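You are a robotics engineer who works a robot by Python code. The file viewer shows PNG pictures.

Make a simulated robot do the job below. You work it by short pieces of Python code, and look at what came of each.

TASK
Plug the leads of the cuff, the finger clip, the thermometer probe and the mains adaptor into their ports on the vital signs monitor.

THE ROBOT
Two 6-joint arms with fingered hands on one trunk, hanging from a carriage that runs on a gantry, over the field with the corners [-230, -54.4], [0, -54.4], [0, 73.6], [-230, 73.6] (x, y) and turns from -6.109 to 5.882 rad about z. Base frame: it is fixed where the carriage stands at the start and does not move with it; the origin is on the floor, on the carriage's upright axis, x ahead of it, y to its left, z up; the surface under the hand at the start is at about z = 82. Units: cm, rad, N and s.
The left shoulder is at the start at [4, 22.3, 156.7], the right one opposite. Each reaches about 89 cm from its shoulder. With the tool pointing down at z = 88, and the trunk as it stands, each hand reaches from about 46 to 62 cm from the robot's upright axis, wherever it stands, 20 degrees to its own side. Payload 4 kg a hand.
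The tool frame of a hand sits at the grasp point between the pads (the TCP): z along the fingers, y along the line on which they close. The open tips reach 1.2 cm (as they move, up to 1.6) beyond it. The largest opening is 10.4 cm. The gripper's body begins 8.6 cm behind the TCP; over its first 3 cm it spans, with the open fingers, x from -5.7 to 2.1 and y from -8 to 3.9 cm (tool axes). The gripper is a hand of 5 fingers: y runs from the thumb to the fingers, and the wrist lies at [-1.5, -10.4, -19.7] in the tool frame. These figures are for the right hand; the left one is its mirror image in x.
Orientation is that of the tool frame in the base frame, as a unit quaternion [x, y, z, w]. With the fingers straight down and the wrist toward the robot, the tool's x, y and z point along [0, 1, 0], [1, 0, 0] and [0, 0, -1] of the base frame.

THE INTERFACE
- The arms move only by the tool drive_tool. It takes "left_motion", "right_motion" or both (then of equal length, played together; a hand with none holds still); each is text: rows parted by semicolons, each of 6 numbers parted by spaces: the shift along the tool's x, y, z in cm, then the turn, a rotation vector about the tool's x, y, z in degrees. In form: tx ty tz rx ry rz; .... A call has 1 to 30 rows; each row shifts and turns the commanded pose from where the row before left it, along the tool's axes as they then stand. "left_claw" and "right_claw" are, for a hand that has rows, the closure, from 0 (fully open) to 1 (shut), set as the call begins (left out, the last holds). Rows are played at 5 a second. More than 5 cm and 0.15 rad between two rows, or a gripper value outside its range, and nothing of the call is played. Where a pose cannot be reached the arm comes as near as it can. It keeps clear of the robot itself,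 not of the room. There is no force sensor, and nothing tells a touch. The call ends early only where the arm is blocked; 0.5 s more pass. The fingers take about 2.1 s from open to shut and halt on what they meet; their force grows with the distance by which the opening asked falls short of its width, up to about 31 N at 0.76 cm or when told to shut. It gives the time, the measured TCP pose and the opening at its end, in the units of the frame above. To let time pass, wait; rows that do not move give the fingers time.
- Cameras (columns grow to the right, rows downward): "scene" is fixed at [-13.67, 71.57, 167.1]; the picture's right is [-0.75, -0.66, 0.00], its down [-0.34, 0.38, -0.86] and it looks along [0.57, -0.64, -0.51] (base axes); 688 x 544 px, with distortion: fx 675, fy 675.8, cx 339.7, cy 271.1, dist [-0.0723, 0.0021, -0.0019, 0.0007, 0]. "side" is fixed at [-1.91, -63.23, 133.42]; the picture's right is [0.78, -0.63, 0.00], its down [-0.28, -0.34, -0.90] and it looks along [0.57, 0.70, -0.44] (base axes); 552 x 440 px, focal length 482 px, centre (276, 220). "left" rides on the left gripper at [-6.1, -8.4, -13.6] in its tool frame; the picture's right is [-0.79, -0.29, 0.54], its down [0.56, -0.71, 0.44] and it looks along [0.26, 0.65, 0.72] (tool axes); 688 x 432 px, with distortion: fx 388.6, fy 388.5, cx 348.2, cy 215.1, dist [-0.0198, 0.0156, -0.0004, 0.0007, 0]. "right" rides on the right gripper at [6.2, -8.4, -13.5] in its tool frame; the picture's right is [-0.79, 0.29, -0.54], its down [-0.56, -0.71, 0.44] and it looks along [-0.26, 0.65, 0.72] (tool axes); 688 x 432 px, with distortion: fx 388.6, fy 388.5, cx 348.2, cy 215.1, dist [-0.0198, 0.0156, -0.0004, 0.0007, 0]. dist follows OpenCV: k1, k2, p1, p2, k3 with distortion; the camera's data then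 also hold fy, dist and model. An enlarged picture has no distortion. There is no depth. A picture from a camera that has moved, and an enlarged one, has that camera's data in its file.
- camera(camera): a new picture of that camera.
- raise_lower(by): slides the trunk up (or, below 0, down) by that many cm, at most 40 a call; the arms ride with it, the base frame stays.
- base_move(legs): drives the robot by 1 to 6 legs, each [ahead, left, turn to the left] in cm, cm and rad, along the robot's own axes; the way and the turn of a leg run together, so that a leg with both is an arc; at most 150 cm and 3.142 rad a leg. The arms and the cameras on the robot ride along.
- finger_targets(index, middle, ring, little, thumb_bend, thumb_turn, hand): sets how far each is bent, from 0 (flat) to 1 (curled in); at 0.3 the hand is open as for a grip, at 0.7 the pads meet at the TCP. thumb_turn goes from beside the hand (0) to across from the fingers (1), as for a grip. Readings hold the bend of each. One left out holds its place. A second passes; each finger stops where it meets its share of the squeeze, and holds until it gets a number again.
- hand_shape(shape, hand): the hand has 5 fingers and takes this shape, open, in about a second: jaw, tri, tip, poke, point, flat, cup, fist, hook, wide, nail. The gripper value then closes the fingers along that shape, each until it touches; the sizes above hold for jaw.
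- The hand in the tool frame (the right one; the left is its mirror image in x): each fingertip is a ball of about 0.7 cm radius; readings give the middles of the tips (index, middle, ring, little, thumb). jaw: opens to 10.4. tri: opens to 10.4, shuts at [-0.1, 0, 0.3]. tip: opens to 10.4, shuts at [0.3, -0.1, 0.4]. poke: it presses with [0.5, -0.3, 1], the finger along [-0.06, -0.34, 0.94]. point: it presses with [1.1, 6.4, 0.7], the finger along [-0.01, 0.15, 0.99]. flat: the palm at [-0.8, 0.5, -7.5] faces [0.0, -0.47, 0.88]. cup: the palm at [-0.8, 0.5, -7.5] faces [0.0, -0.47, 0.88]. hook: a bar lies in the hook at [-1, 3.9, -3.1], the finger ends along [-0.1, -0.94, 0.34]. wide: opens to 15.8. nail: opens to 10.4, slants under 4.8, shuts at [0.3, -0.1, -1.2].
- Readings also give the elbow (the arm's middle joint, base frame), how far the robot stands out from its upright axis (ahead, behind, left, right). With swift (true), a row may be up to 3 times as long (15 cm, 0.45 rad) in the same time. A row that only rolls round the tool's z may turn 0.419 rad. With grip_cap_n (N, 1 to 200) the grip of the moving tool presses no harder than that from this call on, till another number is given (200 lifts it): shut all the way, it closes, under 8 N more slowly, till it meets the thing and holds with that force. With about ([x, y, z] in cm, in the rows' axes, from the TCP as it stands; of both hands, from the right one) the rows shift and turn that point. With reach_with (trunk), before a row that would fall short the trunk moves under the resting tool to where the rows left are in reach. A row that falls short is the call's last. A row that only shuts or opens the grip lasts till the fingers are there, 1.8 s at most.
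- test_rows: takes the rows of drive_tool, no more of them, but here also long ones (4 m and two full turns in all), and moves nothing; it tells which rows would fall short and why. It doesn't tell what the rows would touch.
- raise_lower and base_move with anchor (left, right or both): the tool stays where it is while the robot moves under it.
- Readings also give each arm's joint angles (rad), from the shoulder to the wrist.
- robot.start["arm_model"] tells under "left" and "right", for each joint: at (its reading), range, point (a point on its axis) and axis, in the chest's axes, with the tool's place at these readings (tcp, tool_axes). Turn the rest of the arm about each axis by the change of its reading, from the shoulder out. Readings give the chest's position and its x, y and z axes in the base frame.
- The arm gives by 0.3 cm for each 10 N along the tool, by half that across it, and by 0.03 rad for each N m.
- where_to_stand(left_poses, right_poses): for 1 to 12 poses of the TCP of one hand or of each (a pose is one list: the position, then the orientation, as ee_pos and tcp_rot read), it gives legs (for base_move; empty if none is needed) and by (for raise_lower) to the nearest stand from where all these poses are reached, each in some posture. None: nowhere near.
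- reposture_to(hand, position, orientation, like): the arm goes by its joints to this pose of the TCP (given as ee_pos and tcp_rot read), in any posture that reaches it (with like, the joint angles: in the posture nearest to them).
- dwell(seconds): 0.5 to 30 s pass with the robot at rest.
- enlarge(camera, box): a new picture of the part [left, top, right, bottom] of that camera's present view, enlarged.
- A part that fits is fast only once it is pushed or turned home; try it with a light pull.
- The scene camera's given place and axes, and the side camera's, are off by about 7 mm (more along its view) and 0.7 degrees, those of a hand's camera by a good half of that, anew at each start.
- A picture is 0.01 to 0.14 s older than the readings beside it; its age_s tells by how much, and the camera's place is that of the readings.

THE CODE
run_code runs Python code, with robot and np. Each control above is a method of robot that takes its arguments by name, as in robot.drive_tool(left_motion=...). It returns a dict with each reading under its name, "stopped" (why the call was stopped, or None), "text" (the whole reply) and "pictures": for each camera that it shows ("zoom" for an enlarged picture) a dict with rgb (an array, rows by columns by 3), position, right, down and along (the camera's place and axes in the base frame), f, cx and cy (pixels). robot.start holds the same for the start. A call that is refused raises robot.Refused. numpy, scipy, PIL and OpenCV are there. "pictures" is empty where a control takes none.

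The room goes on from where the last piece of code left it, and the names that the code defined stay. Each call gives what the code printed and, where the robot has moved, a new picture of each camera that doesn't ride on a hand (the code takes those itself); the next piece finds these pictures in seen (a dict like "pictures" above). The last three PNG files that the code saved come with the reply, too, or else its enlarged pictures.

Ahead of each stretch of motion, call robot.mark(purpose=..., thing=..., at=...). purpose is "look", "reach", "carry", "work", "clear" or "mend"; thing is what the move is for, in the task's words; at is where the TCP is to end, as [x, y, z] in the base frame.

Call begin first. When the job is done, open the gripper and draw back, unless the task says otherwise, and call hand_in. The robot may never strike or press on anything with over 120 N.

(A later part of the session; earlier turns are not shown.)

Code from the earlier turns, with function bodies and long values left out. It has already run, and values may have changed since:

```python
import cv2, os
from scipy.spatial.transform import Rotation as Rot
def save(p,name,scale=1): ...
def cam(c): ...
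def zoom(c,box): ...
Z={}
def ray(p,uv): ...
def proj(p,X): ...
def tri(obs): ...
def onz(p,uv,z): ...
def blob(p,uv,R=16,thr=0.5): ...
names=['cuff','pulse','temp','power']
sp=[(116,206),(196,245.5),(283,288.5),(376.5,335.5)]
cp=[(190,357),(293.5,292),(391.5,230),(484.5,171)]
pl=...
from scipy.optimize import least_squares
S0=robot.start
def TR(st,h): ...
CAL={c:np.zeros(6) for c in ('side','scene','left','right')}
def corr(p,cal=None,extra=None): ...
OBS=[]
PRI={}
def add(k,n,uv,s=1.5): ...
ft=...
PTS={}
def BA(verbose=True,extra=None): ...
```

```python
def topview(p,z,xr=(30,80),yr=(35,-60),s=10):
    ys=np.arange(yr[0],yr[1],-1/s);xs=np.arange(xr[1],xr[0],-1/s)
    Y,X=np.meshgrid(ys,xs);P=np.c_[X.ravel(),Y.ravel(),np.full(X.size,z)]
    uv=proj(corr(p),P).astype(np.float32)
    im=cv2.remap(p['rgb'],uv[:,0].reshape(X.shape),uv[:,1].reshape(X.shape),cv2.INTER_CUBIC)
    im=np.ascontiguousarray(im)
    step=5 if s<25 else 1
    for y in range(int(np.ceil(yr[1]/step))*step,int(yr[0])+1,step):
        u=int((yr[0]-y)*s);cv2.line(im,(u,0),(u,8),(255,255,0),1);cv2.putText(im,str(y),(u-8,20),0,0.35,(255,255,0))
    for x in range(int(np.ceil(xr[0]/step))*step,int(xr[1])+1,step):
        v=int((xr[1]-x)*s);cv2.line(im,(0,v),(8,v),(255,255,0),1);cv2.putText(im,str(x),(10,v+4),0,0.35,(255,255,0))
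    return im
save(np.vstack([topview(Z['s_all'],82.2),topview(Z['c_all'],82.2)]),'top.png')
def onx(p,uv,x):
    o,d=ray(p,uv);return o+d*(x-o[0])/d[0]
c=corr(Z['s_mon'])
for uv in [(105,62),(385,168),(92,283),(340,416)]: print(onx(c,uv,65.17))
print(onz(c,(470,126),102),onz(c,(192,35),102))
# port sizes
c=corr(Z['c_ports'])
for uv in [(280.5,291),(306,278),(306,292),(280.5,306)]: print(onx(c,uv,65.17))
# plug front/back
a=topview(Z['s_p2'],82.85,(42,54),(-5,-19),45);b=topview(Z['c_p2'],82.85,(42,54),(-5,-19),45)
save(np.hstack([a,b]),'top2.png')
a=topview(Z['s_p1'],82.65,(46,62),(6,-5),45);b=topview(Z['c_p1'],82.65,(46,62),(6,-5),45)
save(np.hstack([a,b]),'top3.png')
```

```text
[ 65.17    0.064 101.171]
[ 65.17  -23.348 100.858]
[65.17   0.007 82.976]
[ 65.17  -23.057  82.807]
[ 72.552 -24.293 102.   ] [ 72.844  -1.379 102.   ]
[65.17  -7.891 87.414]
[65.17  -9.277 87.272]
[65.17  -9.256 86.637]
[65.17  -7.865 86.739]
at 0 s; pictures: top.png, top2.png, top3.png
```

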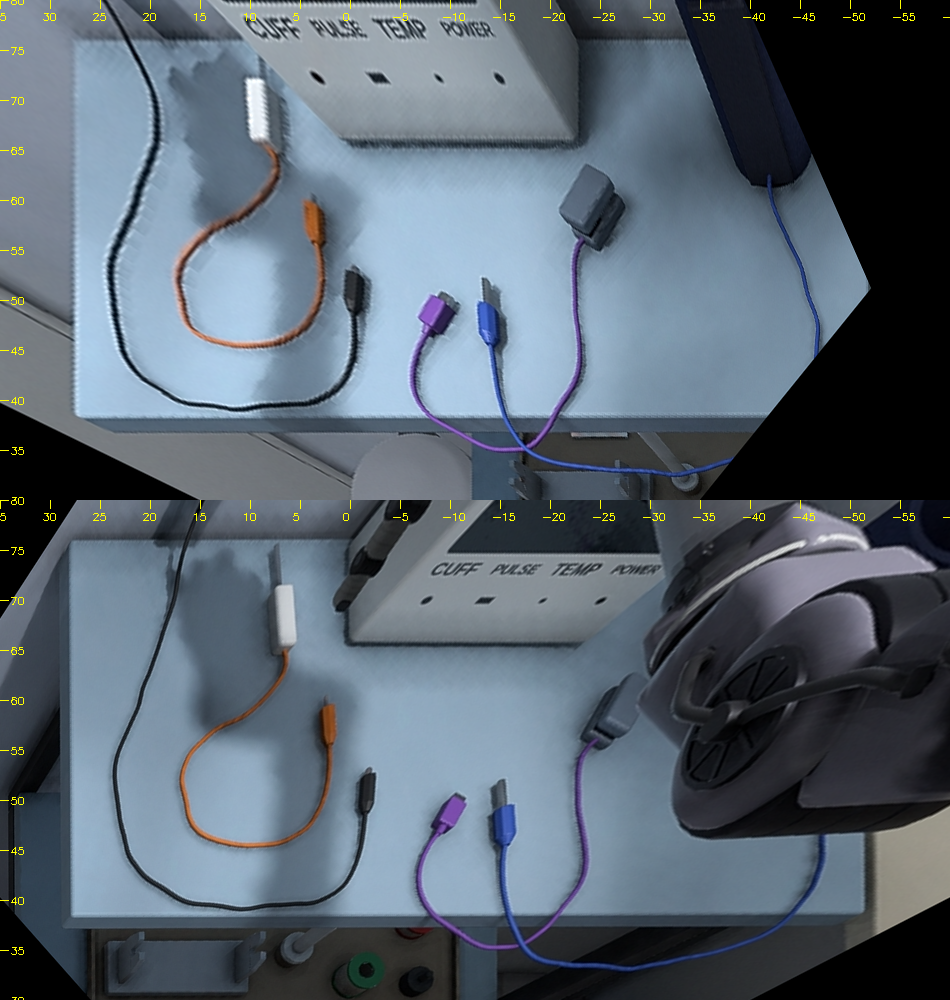

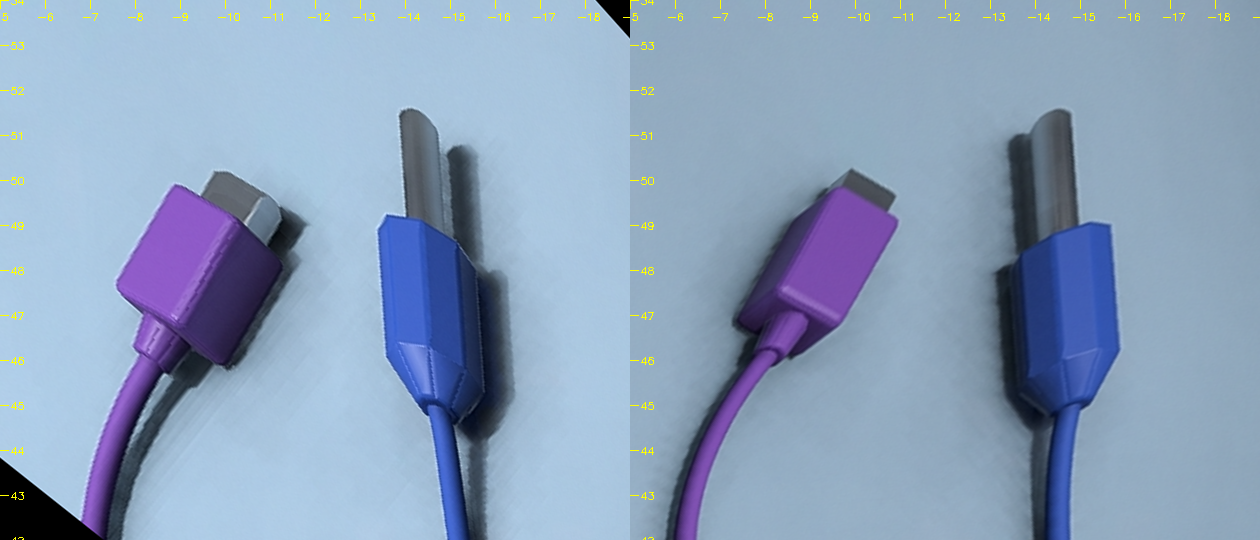

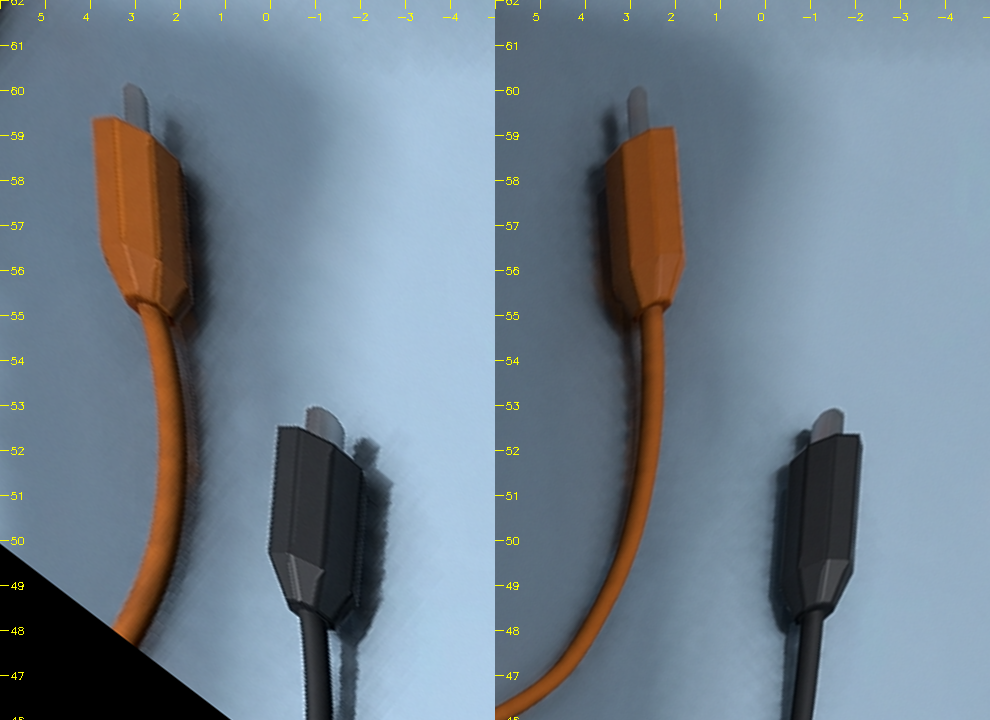

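```python
AM=S0['arm_model']
def FK(h,q,chest=np.array([0.11,0.09,156.67]),yaw=0.):
    m=AM[h];R=np.eye(3);t=np.zeros(3);pts=[]
    for i in range(7):
        a=np.array(m['axis'][i]);p=np.array(m['point'][i]);pts.append(R@p+t)
        if np.linalg.norm(a)<.5: continue
        Ri=Rot.from_rotvec(a/np.linalg.norm(a)*(q[i]-m['at'][i])).as_matrix()
        t=R@(p-Ri@p)+t;R=R@Ri
    C=Rot.from_euler('z',yaw).as_matrix()
    return C@(R@np.array(m['tcp'])+t)+chest,C@R@np.array(m['tool_axes']).T,np.array(pts)@C.T+chest
def IK(h,t,R,q0,chest=np.array([0.11,0.09,156.67]),yaw=0.):
    idx=[0,1,3,4,5,6];rg=np.array(AM[h]['range'])[idx]
    def f(x):
        q=np.zeros(7);q[idx]=x;a,b,_=FK(h,q,chest,yaw)
        return np.r_[a-t,20*Rot.from_matrix(b@R.T).as_rotvec()]
    s=least_squares(f,np.clip(np.array(q0)[idx],rg[:,0]+1e-4,rg[:,1]-1e-4),bounds=(rg[:,0],rg[:,1]))
    q=np.zeros(7);q[idx]=s.x;return q,np.linalg.norm(s.fun)
def GR(h,yaw=0,tilt=28,roll=0):
    # plug axis along +x (turned by yaw); index finger forward; hand leaning back by tilt
    B=np.array([[1,0,0],[0,-1,0],[0,0,-1.]]).T if h=='right' else np.array([[-1,0,0],[0,1,0],[0,0,-1.]]).T
    return (Rot.from_euler('z',yaw,degrees=True)*Rot.from_euler('x',roll,degrees=True)*Rot.from_euler('y',-tilt,degrees=True)).as_matrix()@B
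print(GR('right'),GR('left'))
def path_ik(h,poses,q0,chest=np.array([0.11,0.09,156.67]),yaw=0.,n=8,t0=None):
    q=np.array(q0,float);t,R,_=FK(h,q,chest,yaw)
    for nm,t2,R2 in poses:
        rv=Rot.from_matrix(R2@R.T).as_rotvec();worst=0
        for s in np.linspace(0,1,n+1)[1:]:
            q,e=IK(h,t+(np.array(t2)-t)*s,Rot.from_rotvec(rv*s).as_matrix()@R,q,chest,yaw);worst=max(worst,e)
        t,R=np.array(t2,float),R2;P=FK(h,q,chest,yaw)[2]
        print(h,nm,q,'err %.2f/%.2f'%(e,worst),'elbow',P[3].round(0),'wrist',P[5].round(0))
for h in('right','left'):
    P=[('blue',[46.9,-14.6,82.9],GR(h,4)),('cuff',[63.3,-3.1,87],GR(h)),('purple',[47.7,-9,82.8],GR(h,-31)),('pulse',[63.3,-8.6,87],GR(h)),('orange',[57,2.7,82.8],GR(h,4)),('temp',[63.3,-14,87],GR(h)),('black',[50.2,-1.1,82.8],GR(h,-4)),('power',[63.3,-19.5,87],GR(h))]
    for dz in (0,-10):
        print('dz',dz);path_ik(h,P,S0[h+'_joint angles'],chest=np.array([0.11,0.09,156.67+dz]))
```

```text
[[ 0.883  0.     0.469]
 [ 0.    -1.     0.   ]
 [ 0.469  0.    -0.883]] [[-0.883  0.     0.469]
 [ 0.     1.     0.   ]
 [-0.469  0.    -0.883]]
dz 0
right blue [ 0.312 -0.25   0.     0.222 -1.575 -0.804  3.002] err 2.01/2.01 elbow [ 17. -14. 126.] wrist [ 35.  -6. 102.]
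right cuff [ 0.613 -0.349  0.     0.035 -1.457 -0.751  2.972] err 9.76/9.76 elbow [ 25. -10. 132.] wrist [ 45.  -1. 111.]
right purple [ 0.4   -0.375  0.     0.286 -1.082 -1.077  3.002] err 7.87/9.27 elbow [ 19. -10. 128.] wrist [ 40.  -2. 107.]
right pulse [ 0.616 -0.289  0.     0.035 -1.443 -0.734  2.958] err 8.34/8.34 elbow [ 26. -12. 131.] wrist [ 46.  -4. 110.]
right orange [ 0.516 -0.4    0.     0.035 -1.553 -0.738  3.002] err 10.58/10.58 elbow [ 22.  -9. 131.] wrist [ 40.   3. 108.]
right temp [ 0.619 -0.226  0.     0.035 -1.429 -0.707  2.944] err 7.22/9.99 elbow [ 26. -14. 131.] wrist [ 47.  -8. 109.]
right black [ 0.419 -0.401  0.     0.123 -1.465 -0.852  3.002] err 7.54/7.54 elbow [ 20.  -9. 129.] wrist [ 38.   2. 106.]
right power [ 0.621 -0.159  0.     0.035 -1.414 -0.671  2.927] err 6.37/7.03 elbow [ 26. -17. 131.] wrist [ 48. -13. 108.]
dz -10
right blue [ 0.057 -0.36   0.     0.877 -1.411 -0.934  2.532] err 0.00/0.00 elbow [  9. -10. 115.] wrist [ 36.  -5. 100.]
right cuff [ 0.713 -0.401  0.     0.035 -1.377 -0.917  2.88 ] err 4.52/4.52 elbow [ 27.  -9. 125.] wrist [ 49.   2. 106.]
right purple [ 0.473 -0.401  0.     0.314 -1.088 -1.276  3.002] err 4.45/4.45 elbow [ 21.  -9. 120.] wrist [ 44.  -0. 101.]
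right pulse [ 0.725 -0.361  0.     0.035 -1.34  -0.954  2.849] err 2.78/3.84 elbow [ 28. -10. 125.] wrist [ 50.  -1. 105.]
right orange [ 0.575 -0.401  0.     0.035 -1.597 -0.784  3.002] err 6.40/6.40 elbow [ 24.  -9. 122.] wrist [ 43.   3. 100.]
right temp [ 0.73  -0.295  0.     0.035 -1.319 -0.931  2.822] err 1.51/5.25 elbow [ 28. -12. 124.] wrist [ 51.  -5. 105.]
right black [ 0.459 -0.401  0.     0.145 -1.528 -0.926  3.002] err 5.99/5.99 elbow [ 21.  -9. 120.] wrist [40.  3. 98.]
right power [ 0.735 -0.224  0.     0.035 -1.295 -0.895  2.791] err 0.49/4.11 elbow [ 29. -15. 124.] wrist [ 52.  -9. 104.]
dz 0
left blue [ 0.369 -0.401  0.     0.108 -1.605 -0.512  3.002] err 15.97/15.97 elbow [ 18.   9. 128.] wrist [ 35.  -3. 105.]
left cuff [ 0.604 -0.401  0.     0.035 -1.49  -0.736  2.998] err 11.73/15.05 elbow [ 25.   9. 132.] wrist [ 44.  -3. 111.]
left purple [ 0.362 -0.401  0.     0.069 -2.014 -0.603  3.002] err 6.49/10.88 elbow [ 18.   9. 128.] wrist [ 32.  -6. 104.]
left pulse [ 0.595 -0.401  0.     0.035 -1.542 -0.629  3.002] err 14.14/14.14 elbow [ 24.   9. 132.] wrist [ 44.  -3. 111.]
left orange [ 0.523 -0.365  0.     0.057 -1.432 -0.785  3.002] err 9.84/13.43 elbow [ 23.  10. 130.] wrist [ 42.  -0. 108.]
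left temp [ 0.588 -0.401  0.     0.035 -1.591 -0.525  3.002] err 17.07/17.07 elbow [ 24.   9. 132.] wrist [ 43.  -3. 111.]
left black [ 0.412 -0.401  0.     0.096 -1.589 -0.788  3.002] err 7.39/15.70 elbow [ 20.   9. 129.] wrist [ 36.  -3. 106.]
left power [ 0.584 -0.401  0.     0.035 -1.641 -0.424  3.002] err 20.38/20.38 elbow [ 24.   9. 132.] wrist [ 43.  -3. 111.]
dz -10
left blue [ 0.363 -0.401  0.     0.198 -1.704 -0.509  3.002] err 16.72/16.72 elbow [ 18.   9. 118.] wrist [36. -3. 96.]
left cuff [ 0.677 -0.401  0.     0.035 -1.505 -0.773  2.972] err 8.14/15.55 elbow [ 26.   9. 124.] wrist [ 47.  -3. 104.]
left purple [ 0.28  -0.401  0.     0.28  -2.13  -0.581  3.002] err 5.99/7.59 elbow [ 16.   9. 117.] wrist [33. -5. 96.]
left pulse [ 0.662 -0.401  0.     0.035 -1.583 -0.648  3.002] err 11.54/11.54 elbow [ 26.   9. 124.] wrist [ 47.  -3. 104.]
left orange [ 0.606 -0.401  0.     0.035 -1.437 -0.924  3.002] err 4.65/10.67 elbow [ 25.   9. 122.] wrist [ 44.  -2. 101.]
left temp [ 0.657 -0.401  0.     0.035 -1.632 -0.526  3.002] err 14.97/14.97 elbow [ 26.   9. 123.] wrist [ 46.  -3. 104.]
left black [ 0.426 -0.401  0.     0.152 -1.672 -0.845  3.002] err 6.11/13.70 elbow [ 20.   9. 119.] wrist [38. -3. 97.]
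left power [ 0.655 -0.401  0.     0.035 -1.679 -0.407  3.002] err 18.52/18.52 elbow [ 26.   9. 123.] wrist [ 46.  -4. 104.]
at 0 s; pictures: none, as the robot has not moved
```

```python
import time
def poses(h,tilt=28):
    return [('blue',[46.9,-14.6,82.9],GR(h,4,tilt)),('cuff',[63.3,-3.1,87],GR(h,0,tilt)),('purple',[47.7,-9,82.8],GR(h,-31,tilt)),('pulse',[63.3,-8.6,87],GR(h,0,tilt)),('orange',[57,2.7,82.8],GR(h,4,tilt)),('temp',[63.3,-14,87],GR(h,0,tilt)),('black',[50.2,-1.1,82.8],GR(h,-4,tilt)),('power',[63.3,-19.5,87],GR(h,0,tilt))]
def margin(h,q):
    rg=np.array(AM[h]['range']);m=np.minimum(q-rg[:,0],rg[:,1]-q);m[2]=9;m[3]-=0.25
    return min(m.min(),abs(q[5])-0.15)
t0=time.time();out=[]
for h in ('right',):
  for by in (5,15,25,35):
    for yaw in (-0.3,0,0.3,0.6):
      for dz in (-10,-20,-30):
        ch=np.array([0.11,by,156.67+dz]);q=np.array([0.3,0,0,1.,-1.4,-0.9,2.4]);ms=[];es=[]
        for nm,t,R in poses(h):
            q,e=IK(h,np.array(t),R,q,ch,yaw);ms.append(margin(h,q)-e)
        out.append((min(ms),h,by,yaw,dz,np.round(ms,2)))
out.sort(key=lambda o:-o[0])
for o in out[:14]: print(o)
print(time.time()-t0)
```

```text
(np.float64(0.38287691312543354), 'right', 35, 0.3, -20, array([0.54, 0.74, 0.38, 0.81, 0.6 , 0.88, 0.65, 0.82]))
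(np.float64(0.34186079563544114), 'right', 25, 0.3, -20, array([0.56, 0.53, 0.34, 0.65, 0.37, 0.75, 0.39, 0.82]))
(np.float64(0.31745765389244285), 'right', 35, 0, -20, array([0.72, 0.42, 0.46, 0.51, 0.32, 0.56, 0.36, 0.42]))
(np.float64(0.2857897726412398), 'right', 35, 0, -30, array([0.49, 0.41, 0.35, 0.53, 0.29, 0.64, 0.34, 0.74]))
(np.float64(0.207938453052221), 'right', 25, 0.3, -10, array([0.54, 0.51, 0.21, 0.59, 0.39, 0.56, 0.4 , 0.49]))
(np.float64(0.16105673881181243), 'right', 15, 0.3, -20, array([0.49, 0.32, 0.29, 0.43, 0.18, 0.54, 0.16, 0.67]))
(np.float64(0.1338367894600951), 'right', 35, 0.3, -10, array([0.5 , 0.57, 0.24, 0.51, 0.57, 0.39, 0.5 , 0.13]))
(np.float64(0.1315630172236362), 'right', 15, 0.6, -20, array([0.41, 0.44, 0.13, 0.47, 0.43, 0.51, 0.4 , 0.48]))
(np.float64(0.131173849815282), 'right', 15, 0.3, -10, array([0.47, 0.35, 0.13, 0.43, 0.24, 0.52, 0.23, 0.59]))
(np.float64(0.13104232215458772), 'right', 25, 0, -20, array([0.48, 0.24, 0.26, 0.33, 0.13, 0.43, 0.14, 0.53]))
(np.float64(0.12173657522937012), 'right', 5, 0.6, -20, array([0.45, 0.42, 0.12, 0.44, 0.25, 0.45, 0.2 , 0.47]))
(np.float64(0.08702081604037615), 'right', 25, 0.3, -30, array([0.21, 0.43, 0.09, 0.44, 0.36, 0.48, 0.38, 0.54]))
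(np.float64(0.08641833131984908), 'right', 15, 0.3, -30, array([0.24, 0.3 , 0.13, 0.43, 0.12, 0.43, 0.09, 0.44]))
(np.float64(0.05449082230558224), 'right', 25, 0, -30, array([0.43, 0.2 , 0.22, 0.31, 0.05, 0.43, 0.06, 0.55]))
19.26206660270691
at 0 s; pictures: none, as the robot has not moved
```

```python
c=corr(Z['S0'])
print('counter',onz(c,(190,130),90),onz(c,(190,130),85),'bin',onz(c,(210,325),40),onz(c,(210,325),50))
robot.mark(purpose='reach',thing="the cuff's plug",at=[46.9,-14.6,83.2])
st=robot.hand_shape(shape='tip',hand='right')
print(st['text'])
Z['s_rh2']=zoom('side',[400,0,530,104]);Z['c_rh2']=zoom('scene',[360,60,485,160])
save(cam('right'),'r.png',1.3)
save(np.hstack([cv2.resize(Z['s_rh2']['rgb'],(679,541)),Z['c_rh2']['rgb'][:541]]),'h.png')
```

```text
counter [73.933 75.06  90.   ] [82.735 91.084 85.   ] bin [56.733 40.802 40.   ] [50.439 29.659 50.   ]
clock: 0.9
left_ee_pos: [60.64, 13.82, 98.21]
left_tcp_rot: [0.706, 0.708, -0.001, 0.0]
left_grip_width: 10.35
left_shape: jaw
left_bend: [0.3, 0.3, 0.3, 0.3, 0.3, 0.98]
left_fingertips: [[-1.15, 5.82, 0.37], [1.04, 5.85, 0.33], [3.15, 5.94, -0.06], [5.53, 5.54, -1.7], [0.08, -5.91, 0.21]]
left_joint angles: [0.415, -0.232, 0.0, 0.897, -0.36, -0.693, 0.227]
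left_elbow: [20.19, 14.63, 127.29]
right_ee_pos: [56.03, -26.05, 123.14]
right_tcp_rot: [0.707, 0.708, 0.0, 0.0]
right_grip_width: 9.93
right_shape: tip
right_bend: [0.32, 0.9, 0.94, 0.92, 0.3, 0.98]
right_fingertips: [[1.14, 5.76, 0.4], [-0.99, -0.49, -4.25], [-2.59, -0.76, -5.26], [-4.17, -1.07, -5.56], [0.03, -5.92, 0.23]]
right_joint angles: [0.382, -0.033, 0.0, 1.868, -0.033, -1.602, -0.01]
right_elbow: [19.53, -21.06, 125.47]
trunk travel left (down, up): [-74.0, 6.0]
robot x, y, heading: [0.14, 0.11, -0.003]
stands out: [68.3, 9.4, 29.0, 32.3]
chest position: [0.11, 0.09, 156.67]
chest axes: [[1.0, 0.0, 0.0], [0.0, 1.0, 0.0], [0.0, 0.0, 1.0]]
at 1 s; pictures: scene, side, r.png, h.png
```

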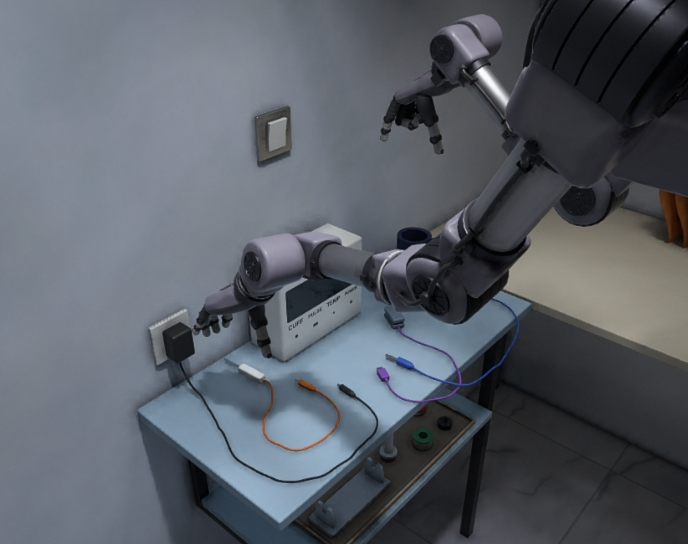

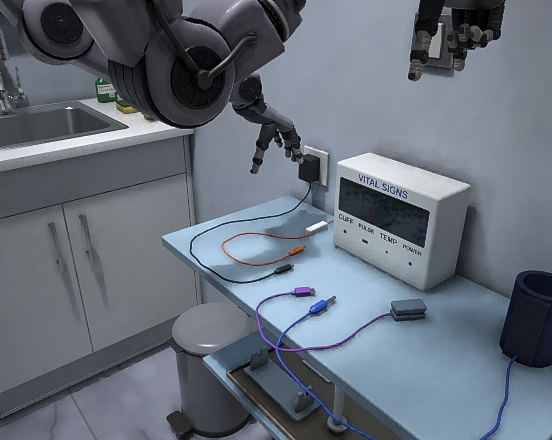

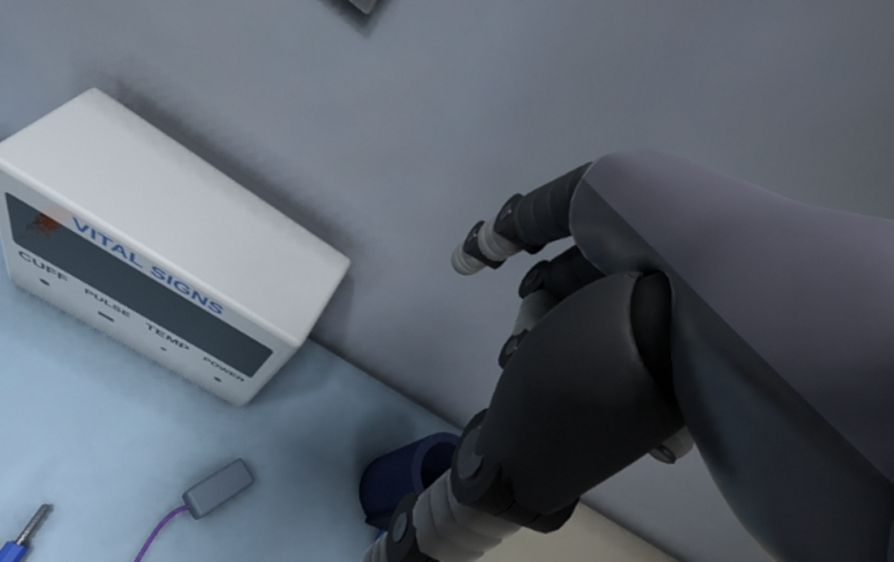

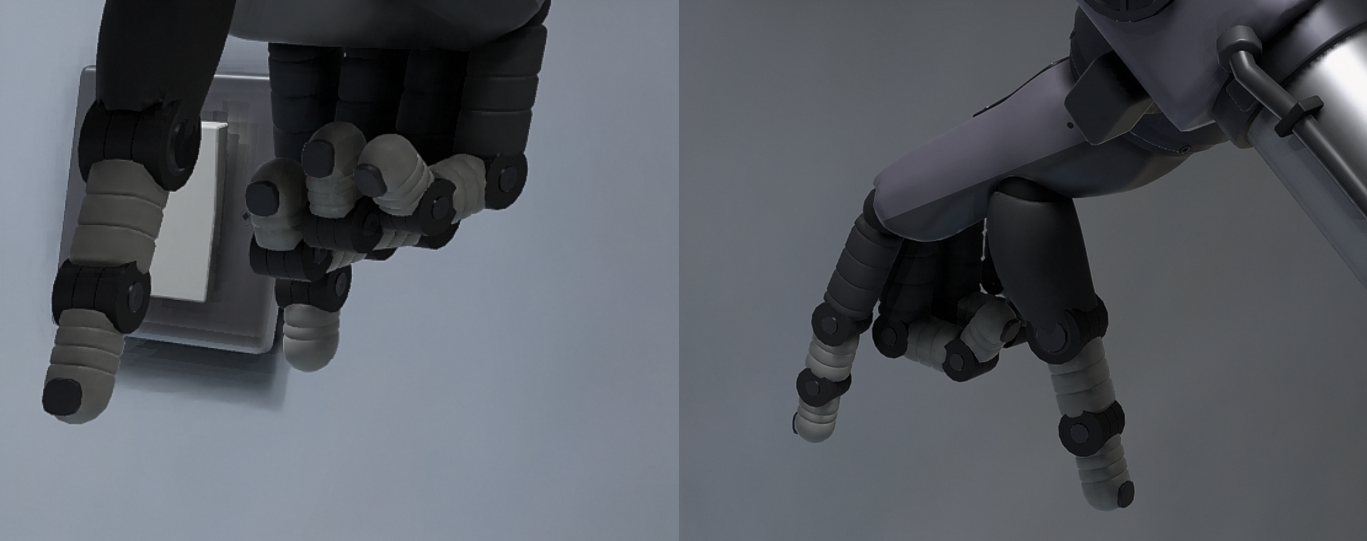

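```python
TILT=33
print(onx(corr(Z['S0']),(190,130),76.3))
out=[]
for l in (24,28,32):
  for yaw in (0.1,0.2,0.3):
    bx=-l*(1-np.cos(yaw))/yaw;by=l*np.sin(yaw)/yaw
    for dz in (-18,-21,-24):
        ch=np.array([bx,by,156.67+dz]);q=np.array([0.3,0,0,1.,-1.4,-0.9,2.4]);ms=[]
        for nm,t,R in poses('right',TILT):
            q,e=IK('right',np.array(t),R,q,ch,yaw);ms.append(margin('right',q)-e)
        out.append((round(min(ms),2),l,yaw,dz,round(bx,1),np.round(ms,2)))
out.sort(key=lambda o:-o[0])
for o in out[:10]: print(o)
_,l,yaw,dz,bx,_=out[0]
path_ik('right',poses('right',TILT),S0['right_joint angles'],np.array([bx,l*np.sin(yaw)/yaw,156.67+dz]),yaw)
```

```text
[76.3   79.369 88.655]
(np.float64(0.43), 32, 0.2, -21, np.float64(-3.2), array([0.72, 0.56, 0.43, 0.67, 0.44, 0.76, 0.48, 0.67]))
(np.float64(0.42), 32, 0.2, -24, np.float64(-3.2), array([0.61, 0.57, 0.42, 0.68, 0.44, 0.79, 0.48, 0.79]))
(np.float64(0.37), 24, 0.3, -21, np.float64(-3.6), array([0.62, 0.51, 0.37, 0.62, 0.37, 0.73, 0.38, 0.83]))
(np.float64(0.37), 28, 0.3, -21, np.float64(-4.2), array([0.63, 0.59, 0.37, 0.7 , 0.45, 0.81, 0.47, 0.81]))
(np.float64(0.37), 32, 0.2, -18, np.float64(-3.2), array([0.7 , 0.56, 0.37, 0.65, 0.45, 0.63, 0.47, 0.51]))
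(np.float64(0.36), 28, 0.2, -18, np.float64(-2.8), array([0.72, 0.48, 0.36, 0.58, 0.37, 0.68, 0.39, 0.63]))
(np.float64(0.36), 28, 0.2, -21, np.float64(-2.8), array([0.67, 0.48, 0.43, 0.59, 0.36, 0.7 , 0.38, 0.76]))
(np.float64(0.36), 32, 0.1, -18, np.float64(-1.6), array([0.73, 0.46, 0.42, 0.56, 0.36, 0.59, 0.39, 0.48]))
(np.float64(0.36), 32, 0.3, -21, np.float64(-4.8), array([0.58, 0.67, 0.36, 0.77, 0.54, 0.8 , 0.57, 0.7 ]))
(np.float64(0.36), 32, 0.3, -24, np.float64(-4.8), array([0.58, 0.68, 0.36, 0.8 , 0.55, 0.87, 0.59, 0.83]))
right blue [-0.255  0.465  0.     1.543 -0.405 -1.009  2.266] err 0.00/0.00 elbow [  3.  -5. 105.] wrist [34. -5. 99.]
right cuff [ 0.338  0.161  0.     1.117 -0.653 -1.131  2.131] err 0.00/0.00 elbow [ 20.   8. 105.] wrist [ 51.   7. 103.]
right purple [ 0.073  0.174  0.     1.325 -0.66  -1.511  2.568] err 0.00/0.00 elbow [ 12.   6. 102.] wrist [43.  6. 99.]
right pulse [ 0.326  0.267  0.     1.1   -0.547 -1.082  2.108] err 0.00/0.00 elbow [ 20.   5. 105.] wrist [ 51.   2. 103.]
right orange [ 0.147  0.043  0.     1.257 -0.781 -1.084  2.167] err 0.00/0.00 elbow [ 13.  11. 102.] wrist [44. 12. 99.]
right temp [ 0.325  0.366  0.     1.048 -0.45  -1.014  2.089] err 0.00/0.00 elbow [ 20.   1. 106.] wrist [ 51.  -4. 103.]
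right black [-0.022  0.075  0.     1.45  -0.761 -1.205  2.253] err 0.00/0.00 elbow [  8.   9. 101.] wrist [39. 10. 99.]
right power [ 0.344  0.456  0.     0.954 -0.365 -0.921  2.065] err 0.00/0.00 elbow [ 21.  -1. 108.] wrist [ 51.  -9. 103.]
at 1 s; pictures: none, as the robot has not moved
```

```python
def brief(st,h='right'):
    print('t',st['clock'],'stopped',st['stopped'],'pos',st[h+'_ee_pos'],'q',st[h+'_tcp_rot'],'w',st[h+'_grip_width'],'tips',st[h+'_fingertips'][0],st[h+'_fingertips'][4],'bend',st[h+'_bend'],'j',st[h+'_joint angles'],'chest',st['chest position'])
st=robot.base_move(legs=[[0,28,0.2]]);brief(st);print(st['robot x, y, heading'],st['left_ee_pos'])
if not st['stopped']:
    st=robot.raise_lower(by=-20);print(st['text'])
```

```text
t 3.1 stopped None pos [57.19, 12.67, 123.17] q [0.634, 0.773, 0.0, 0.001] w 10.37 tips [1.15, 5.84, 0.3] [0.02, -5.98, 0.19] bend [0.3, 0.93, 0.95, 0.96, 0.3, 0.98] j [0.382, -0.033, 0.0, 1.868, -0.033, -1.602, -0.01] chest [-2.71, 27.32, 156.77]
[-2.84, 27.17, 0.199] [54.12, 52.83, 98.12]
clock: 6.1
left_ee_pos: [53.98, 52.83, 78.1]
left_tcp_rot: [0.634, 0.773, 0.0, 0.001]
left_grip_width: 10.35
left_shape: jaw
left_bend: [0.3, 0.3, 0.3, 0.3, 0.3, 0.98]
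left_fingertips: [[-1.15, 5.82, 0.37], [1.04, 5.85, 0.33], [3.15, 5.94, -0.06], [5.53, 5.54, -1.7], [0.08, -5.91, 0.21]]
left_joint angles: [0.415, -0.232, 0.0, 0.894, -0.36, -0.689, 0.229]
left_elbow: [14.35, 45.58, 107.61]
right_ee_pos: [57.35, 12.77, 103.38]
right_tcp_rot: [0.634, 0.773, 0.0, 0.001]
right_grip_width: 10.37
right_shape: tip
right_bend: [0.3, 0.93, 0.95, 0.96, 0.3, 0.98]
right_fingertips: [[1.15, 5.84, 0.3], [-0.97, -0.44, -4.72], [-2.64, -0.62, -5.53], [-4.21, -1.02, -6.21], [0.02, -5.98, 0.19]]
right_joint angles: [0.38, -0.033, 0.0, 1.866, -0.031, -1.602, -0.01]
right_elbow: [20.87, 10.32, 106.0]
trunk travel left (down, up): [-54.0, 26.0]
robot x, y, heading: [-2.85, 27.22, 0.199]
stands out: [68.3, 9.4, 29.0, 32.3]
chest position: [-2.71, 27.36, 136.78]
chest axes: [[0.9806, 0.196, 0.0], [-0.196, 0.9806, 0.0], [0.0, 0.0, 1.0]]
at 6 s; pictures: scene, side
```

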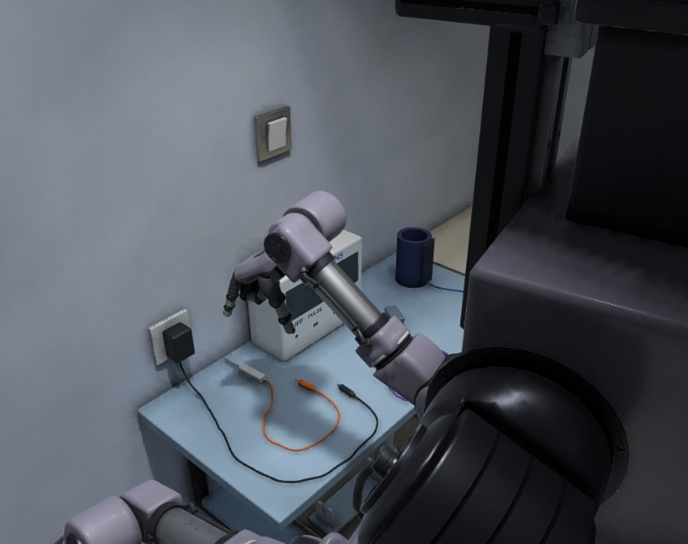

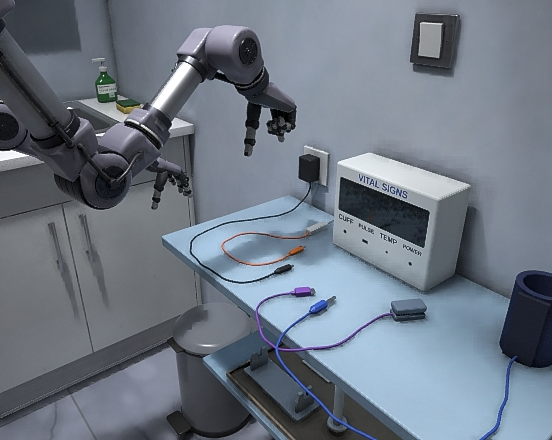

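```python
from scipy.spatial.transform import Slerp
from scipy.interpolate import CubicSpline, PchipInterpolator
CMD=list(TR(st,'right'));LOG=[];ST=st
def mkrows(seq,start=None):
    t,R=start or CMD;rows=[]
    for t2,R2 in seq:
        d=R.T@(np.array(t2)-t);r=Rot.from_matrix(R.T@R2).as_rotvec()
        rows.append(np.r_[d,np.degrees(r)]);t,R=np.array(t2,float),R2
    return rows
def rowtxt(rows): return '; '.join(' '.join('%.4f'%v for v in r) for r in rows)
def plan(wps,n=None,v=3.0,w=0.12,ease=True,start=None):
    t0,R0=start or CMD
    T=np.array([t0]+[np.array(p[0],float) for p in wps]);Rs=Rot.from_matrix([R0]+[p[1] for p in wps])
    seg=np.maximum(np.linalg.norm(np.diff(T,axis=0),axis=1)/v,(Rs[:-1].inv()*Rs[1:]).magnitude()/w)+1e-6
    u=np.r_[0,np.cumsum(seg)]
    if n is None: n=max(1,int(np.ceil(u[-1]*(1.2 if ease else 1))))
    s=np.linspace(0,1,n+1)[1:]
    if ease and n>3: s=s-0.5*np.sin(2*np.pi*s)/(2*np.pi)*0.5
    s=np.clip(s*u[-1],0,u[-1]);P=PchipInterpolator(u,T)(s);Q=Slerp(u,Rs)(s).as_matrix()
    return list(zip(P,Q))
def run(seq,claw=None,**kw):
    global ST
    a=dict(right_motion=rowtxt(mkrows(seq)));a.update(kw)
    if claw is not None: a['right_claw']=claw
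    s=robot.drive_tool(**a);ST=s
    CMD[0],CMD[1]=np.array(seq[-1][0],float),seq[-1][1]
    t,R=TR(s,'right');e=(t-CMD[0],np.degrees(Rot.from_matrix(R@CMD[1].T).as_rotvec()));LOG.append((CMD[0].copy(),CMD[1].copy(),t,R))
    brief(s);print('  read-cmd',e[0],e[1]);
    if s['stopped']: print(s['text'])
    return s
def test(seq):
    print(robot.test_rows(right_motion=rowtxt(mkrows(seq)))['text'][:600])
seq=plan([([47.0,-12.5,91.5],GR('right',4,TILT))])
print(len(seq));test(seq)
q=np.array(ST['right_joint angles']);ch=np.array(ST['chest position'])
for t,R in seq[::2]+seq[-1:]:
    q,e=IK('right',t,R,q,ch,0.197);P=FK('right',q,ch,0.197)[2];print(t,q,round(e,2),P[3].round(),P[5].round())
```

```text
18
every row is in reach
right fingertips at the last pose, as now bent (base frame): [[48.4, -18.3, 91.6], [43.5, -12.4, 94.7], [41.7, -12.2, 94.5], [40.0, -12.1, 94.2], [46.6, -6.6, 91.1]]
[ 56.916  11.71  102.882] [ 0.345 -0.016  0.     1.895 -0.045 -1.574  0.059] 0.0 [ 20.  10. 105.] [ 46.   9. 122.]
[ 55.982   9.429 101.809] [ 0.261  0.026  0.     1.946 -0.069 -1.506  0.22 ] 0.0 [ 17.   8. 104.] [ 44.   7. 121.]
[ 54.881   6.741 100.546] [ 0.166  0.076  0.     1.986 -0.111 -1.426  0.425] 0.0 [ 15.   5. 103.] [ 42.   5. 119.]
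[53.59   3.589 99.064] [ 0.061  0.131  0.     2.009 -0.175 -1.341  0.685] 0.0 [ 11.   3. 103.] [ 40.   4. 117.]
[52.175  0.135 97.44 ] [-0.04   0.188  0.     2.006 -0.259 -1.271  0.992] 0.0 [  8.   0. 103.] [ 38.   2. 114.]
[50.76  -3.319 95.816] [-0.122  0.242  0.     1.981 -0.341 -1.236  1.31 ] 0.0 [  6.  -2. 103.] [ 36.   1. 112.]
[49.469 -6.471 94.334] [-0.179  0.287  0.     1.946 -0.401 -1.235  1.596] 0.0 [  5.  -4. 104.] [ 35.  -0. 110.]
[48.368 -9.159 93.071] [-0.215  0.323  0.     1.909 -0.431 -1.255  1.83 ] 0.0 [  4.  -5. 104.] [ 35.  -1. 109.]
[ 47.434 -11.44   91.998] [-0.237  0.353  0.     1.875 -0.438 -1.282  2.019] 0.0 [  3.  -6. 105.] [ 34.  -2. 108.]
[ 47.  -12.5  91.5] [-0.245  0.367  0.     1.858 -0.436 -1.296  2.103] 0.0 [  3.  -7. 105.] [ 34.  -3. 107.]
at 6 s; pictures: scene, side
```

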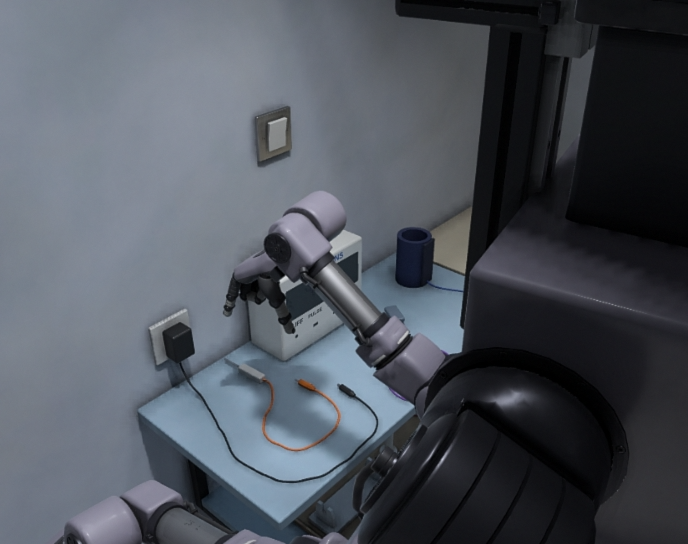

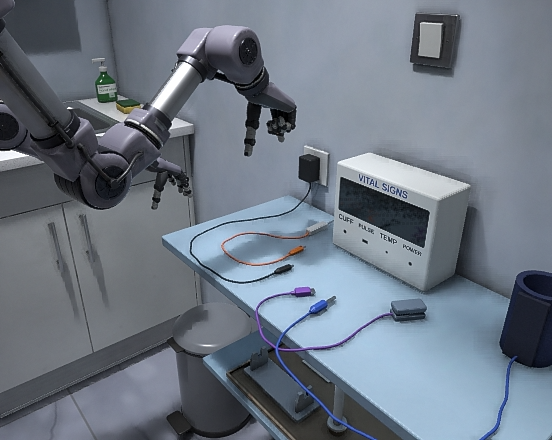

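```python
robot.mark(purpose='reach',thing="the cuff's plug",at=[46.7,-14.6,83.2])
st=run(seq,claw=0.71)
NP=[0]
def hz(key,box=None):
    p=cam('right') if box is None else zoom('right',box)
    p=dict(p);p['cam']='right';p['pose']='p%.1f'%ST['clock'];p['st']=ST;Z[key]=p;return p
def fz(key,c,box):
    p=dict(zoom(c,box));p['cam']=c;p['st']=ST;Z[key]=p;return p
p=hz('h1');save(p,'r.png',1.6)
```

```text
t 10.2 stopped None pos [46.86, -12.62, 91.36] q [0.958, 0.031, 0.284, -0.01] w 3.06 tips [0.67, 2.07, 0.37] [0.0, -2.33, 0.23] bend [0.59, 0.93, 0.95, 0.96, 0.58, 1.0] j [-0.246, 0.368, 0.0, 1.855, -0.435, -1.295, 2.108] chest [-2.7, 27.37, 136.77]
  read-cmd [-0.14 -0.12 -0.14] [ 0.091 -0.022 -0.267]
at 10 s; pictures: scene, side, r.png
```

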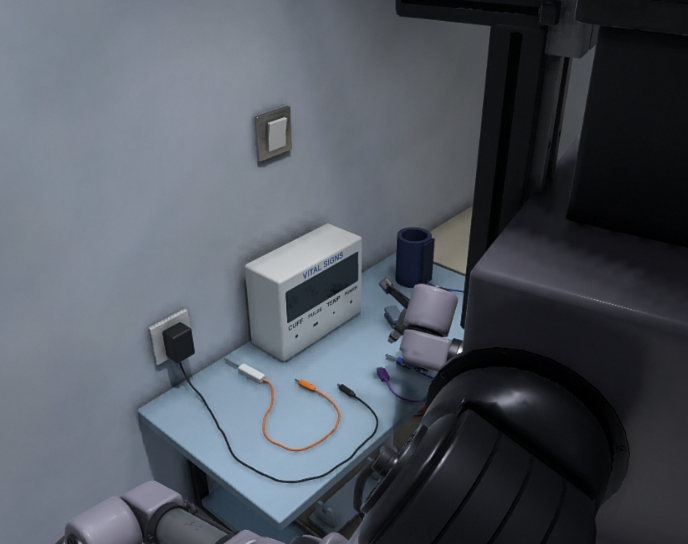

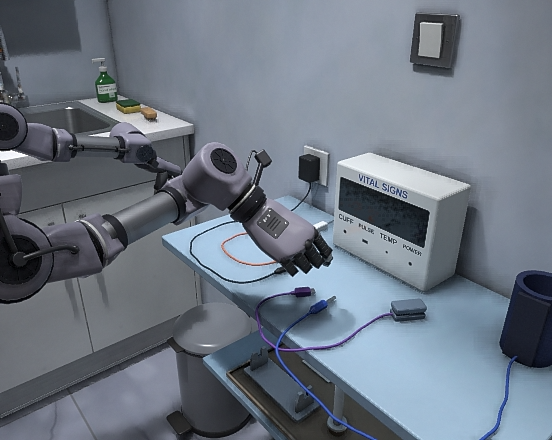

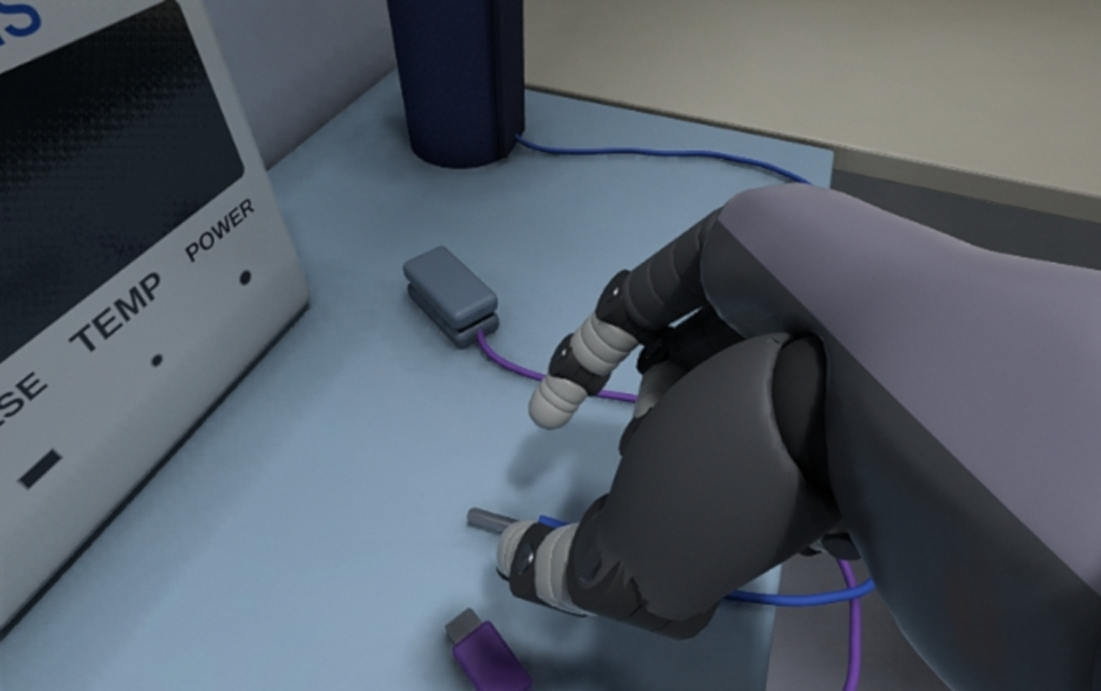

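```python
hz('h1a',[0,100,200,330]);hz('h1b',[255,290,385,432]);hz('h1c',[290,200,420,300])
```

```text
at 10 s; pictures: 035_zoom.png, 036_zoom.png, 037_zoom.png
```

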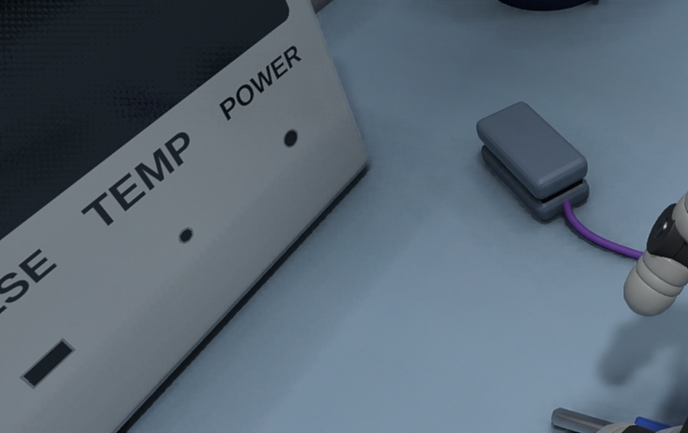

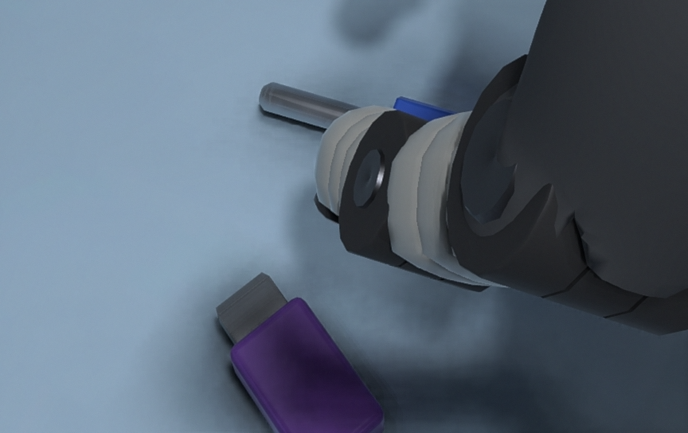

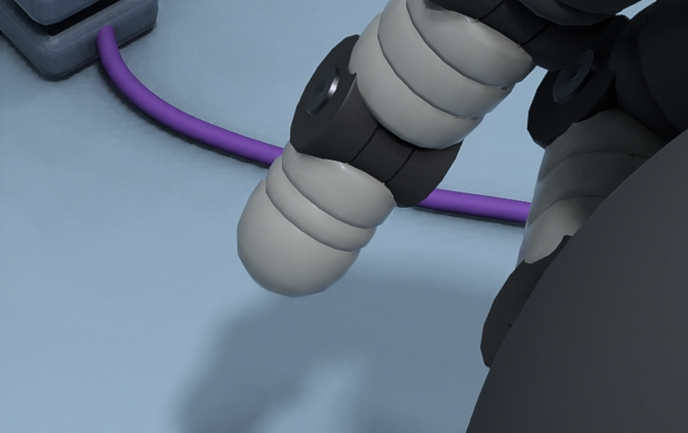

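```python
fz('c_mon','scene',[265,250,380,341]);fz('s_mon2','side',[330,195,425,271]);fz('s_h1','side',[250,215,350,295])
```

```text
at 10 s; pictures: 038_zoom.png, 039_zoom.png, 040_zoom.png
```

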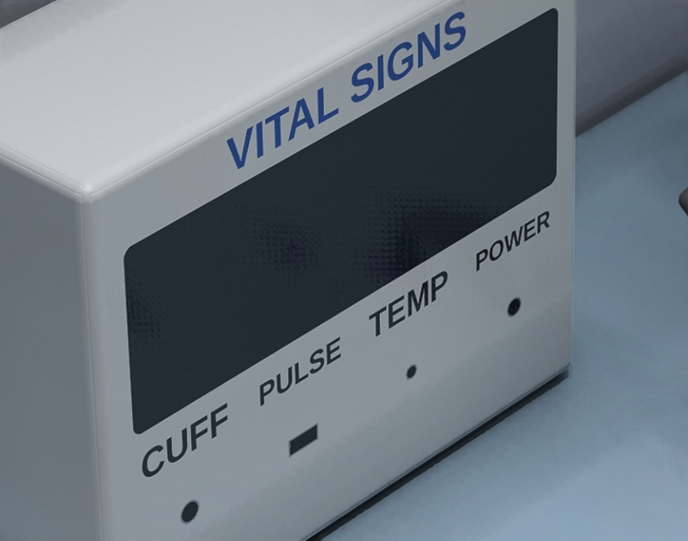

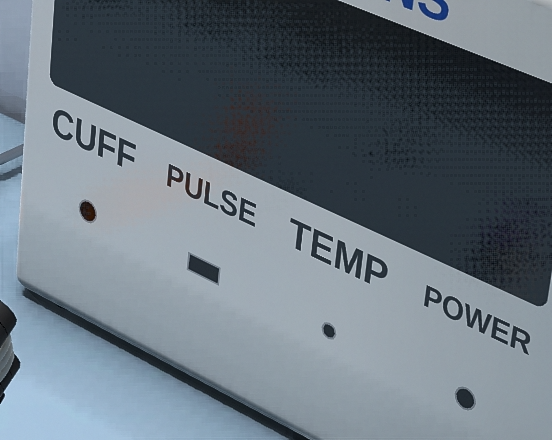

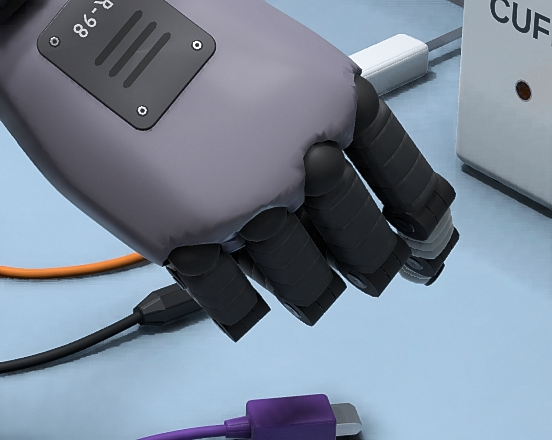

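```python
EP={}
def C(k):
    p=Z[k];cc=dict(CAL)
    if 'pose' in p and p['pose'] in EP: cc[p['cam']]=CAL[p['cam']]+EP[p['pose']]
    return corr(p,cc)
FACE=[65.17,0.002]
def fx(y): return FACE[0]+FACE[1]*(y+11.3)
def facepatch(c,y0,z0,hw,hh,s=40):
    ys=y0-np.arange(-int(hw*s),int(hw*s)+1)/s;zs=z0-np.arange(-int(hh*s),int(hh*s)+1)/s
    Y,Zz=np.meshgrid(ys,zs);P=np.c_[fx(Y.ravel()),Y.ravel(),Zz.ravel()]
    uv=proj(c,P).astype(np.float32);H,W=c['rgb'].shape[:2]
    ok=((uv[:,0]>1)&(uv[:,0]<W-2)&(uv[:,1]>1)&(uv[:,1]<H-2)&((P-c['position'])@c['along']>0)).reshape(Y.shape)
    g=cv2.remap(c['rgb'].astype(np.float32).mean(2),uv[:,0].reshape(Y.shape),uv[:,1].reshape(Y.shape),cv2.INTER_CUBIC)
    return g,ok
g=np.vstack([facepatch(C(k),-11.3,88.5,11.5,4)[0] for k in ('c_mon','s_mon2','h1a')])
save(np.clip(g*1.3,0,255).astype(np.uint8),'f.png')
```

```text
at 10 s; pictures: f.png
```

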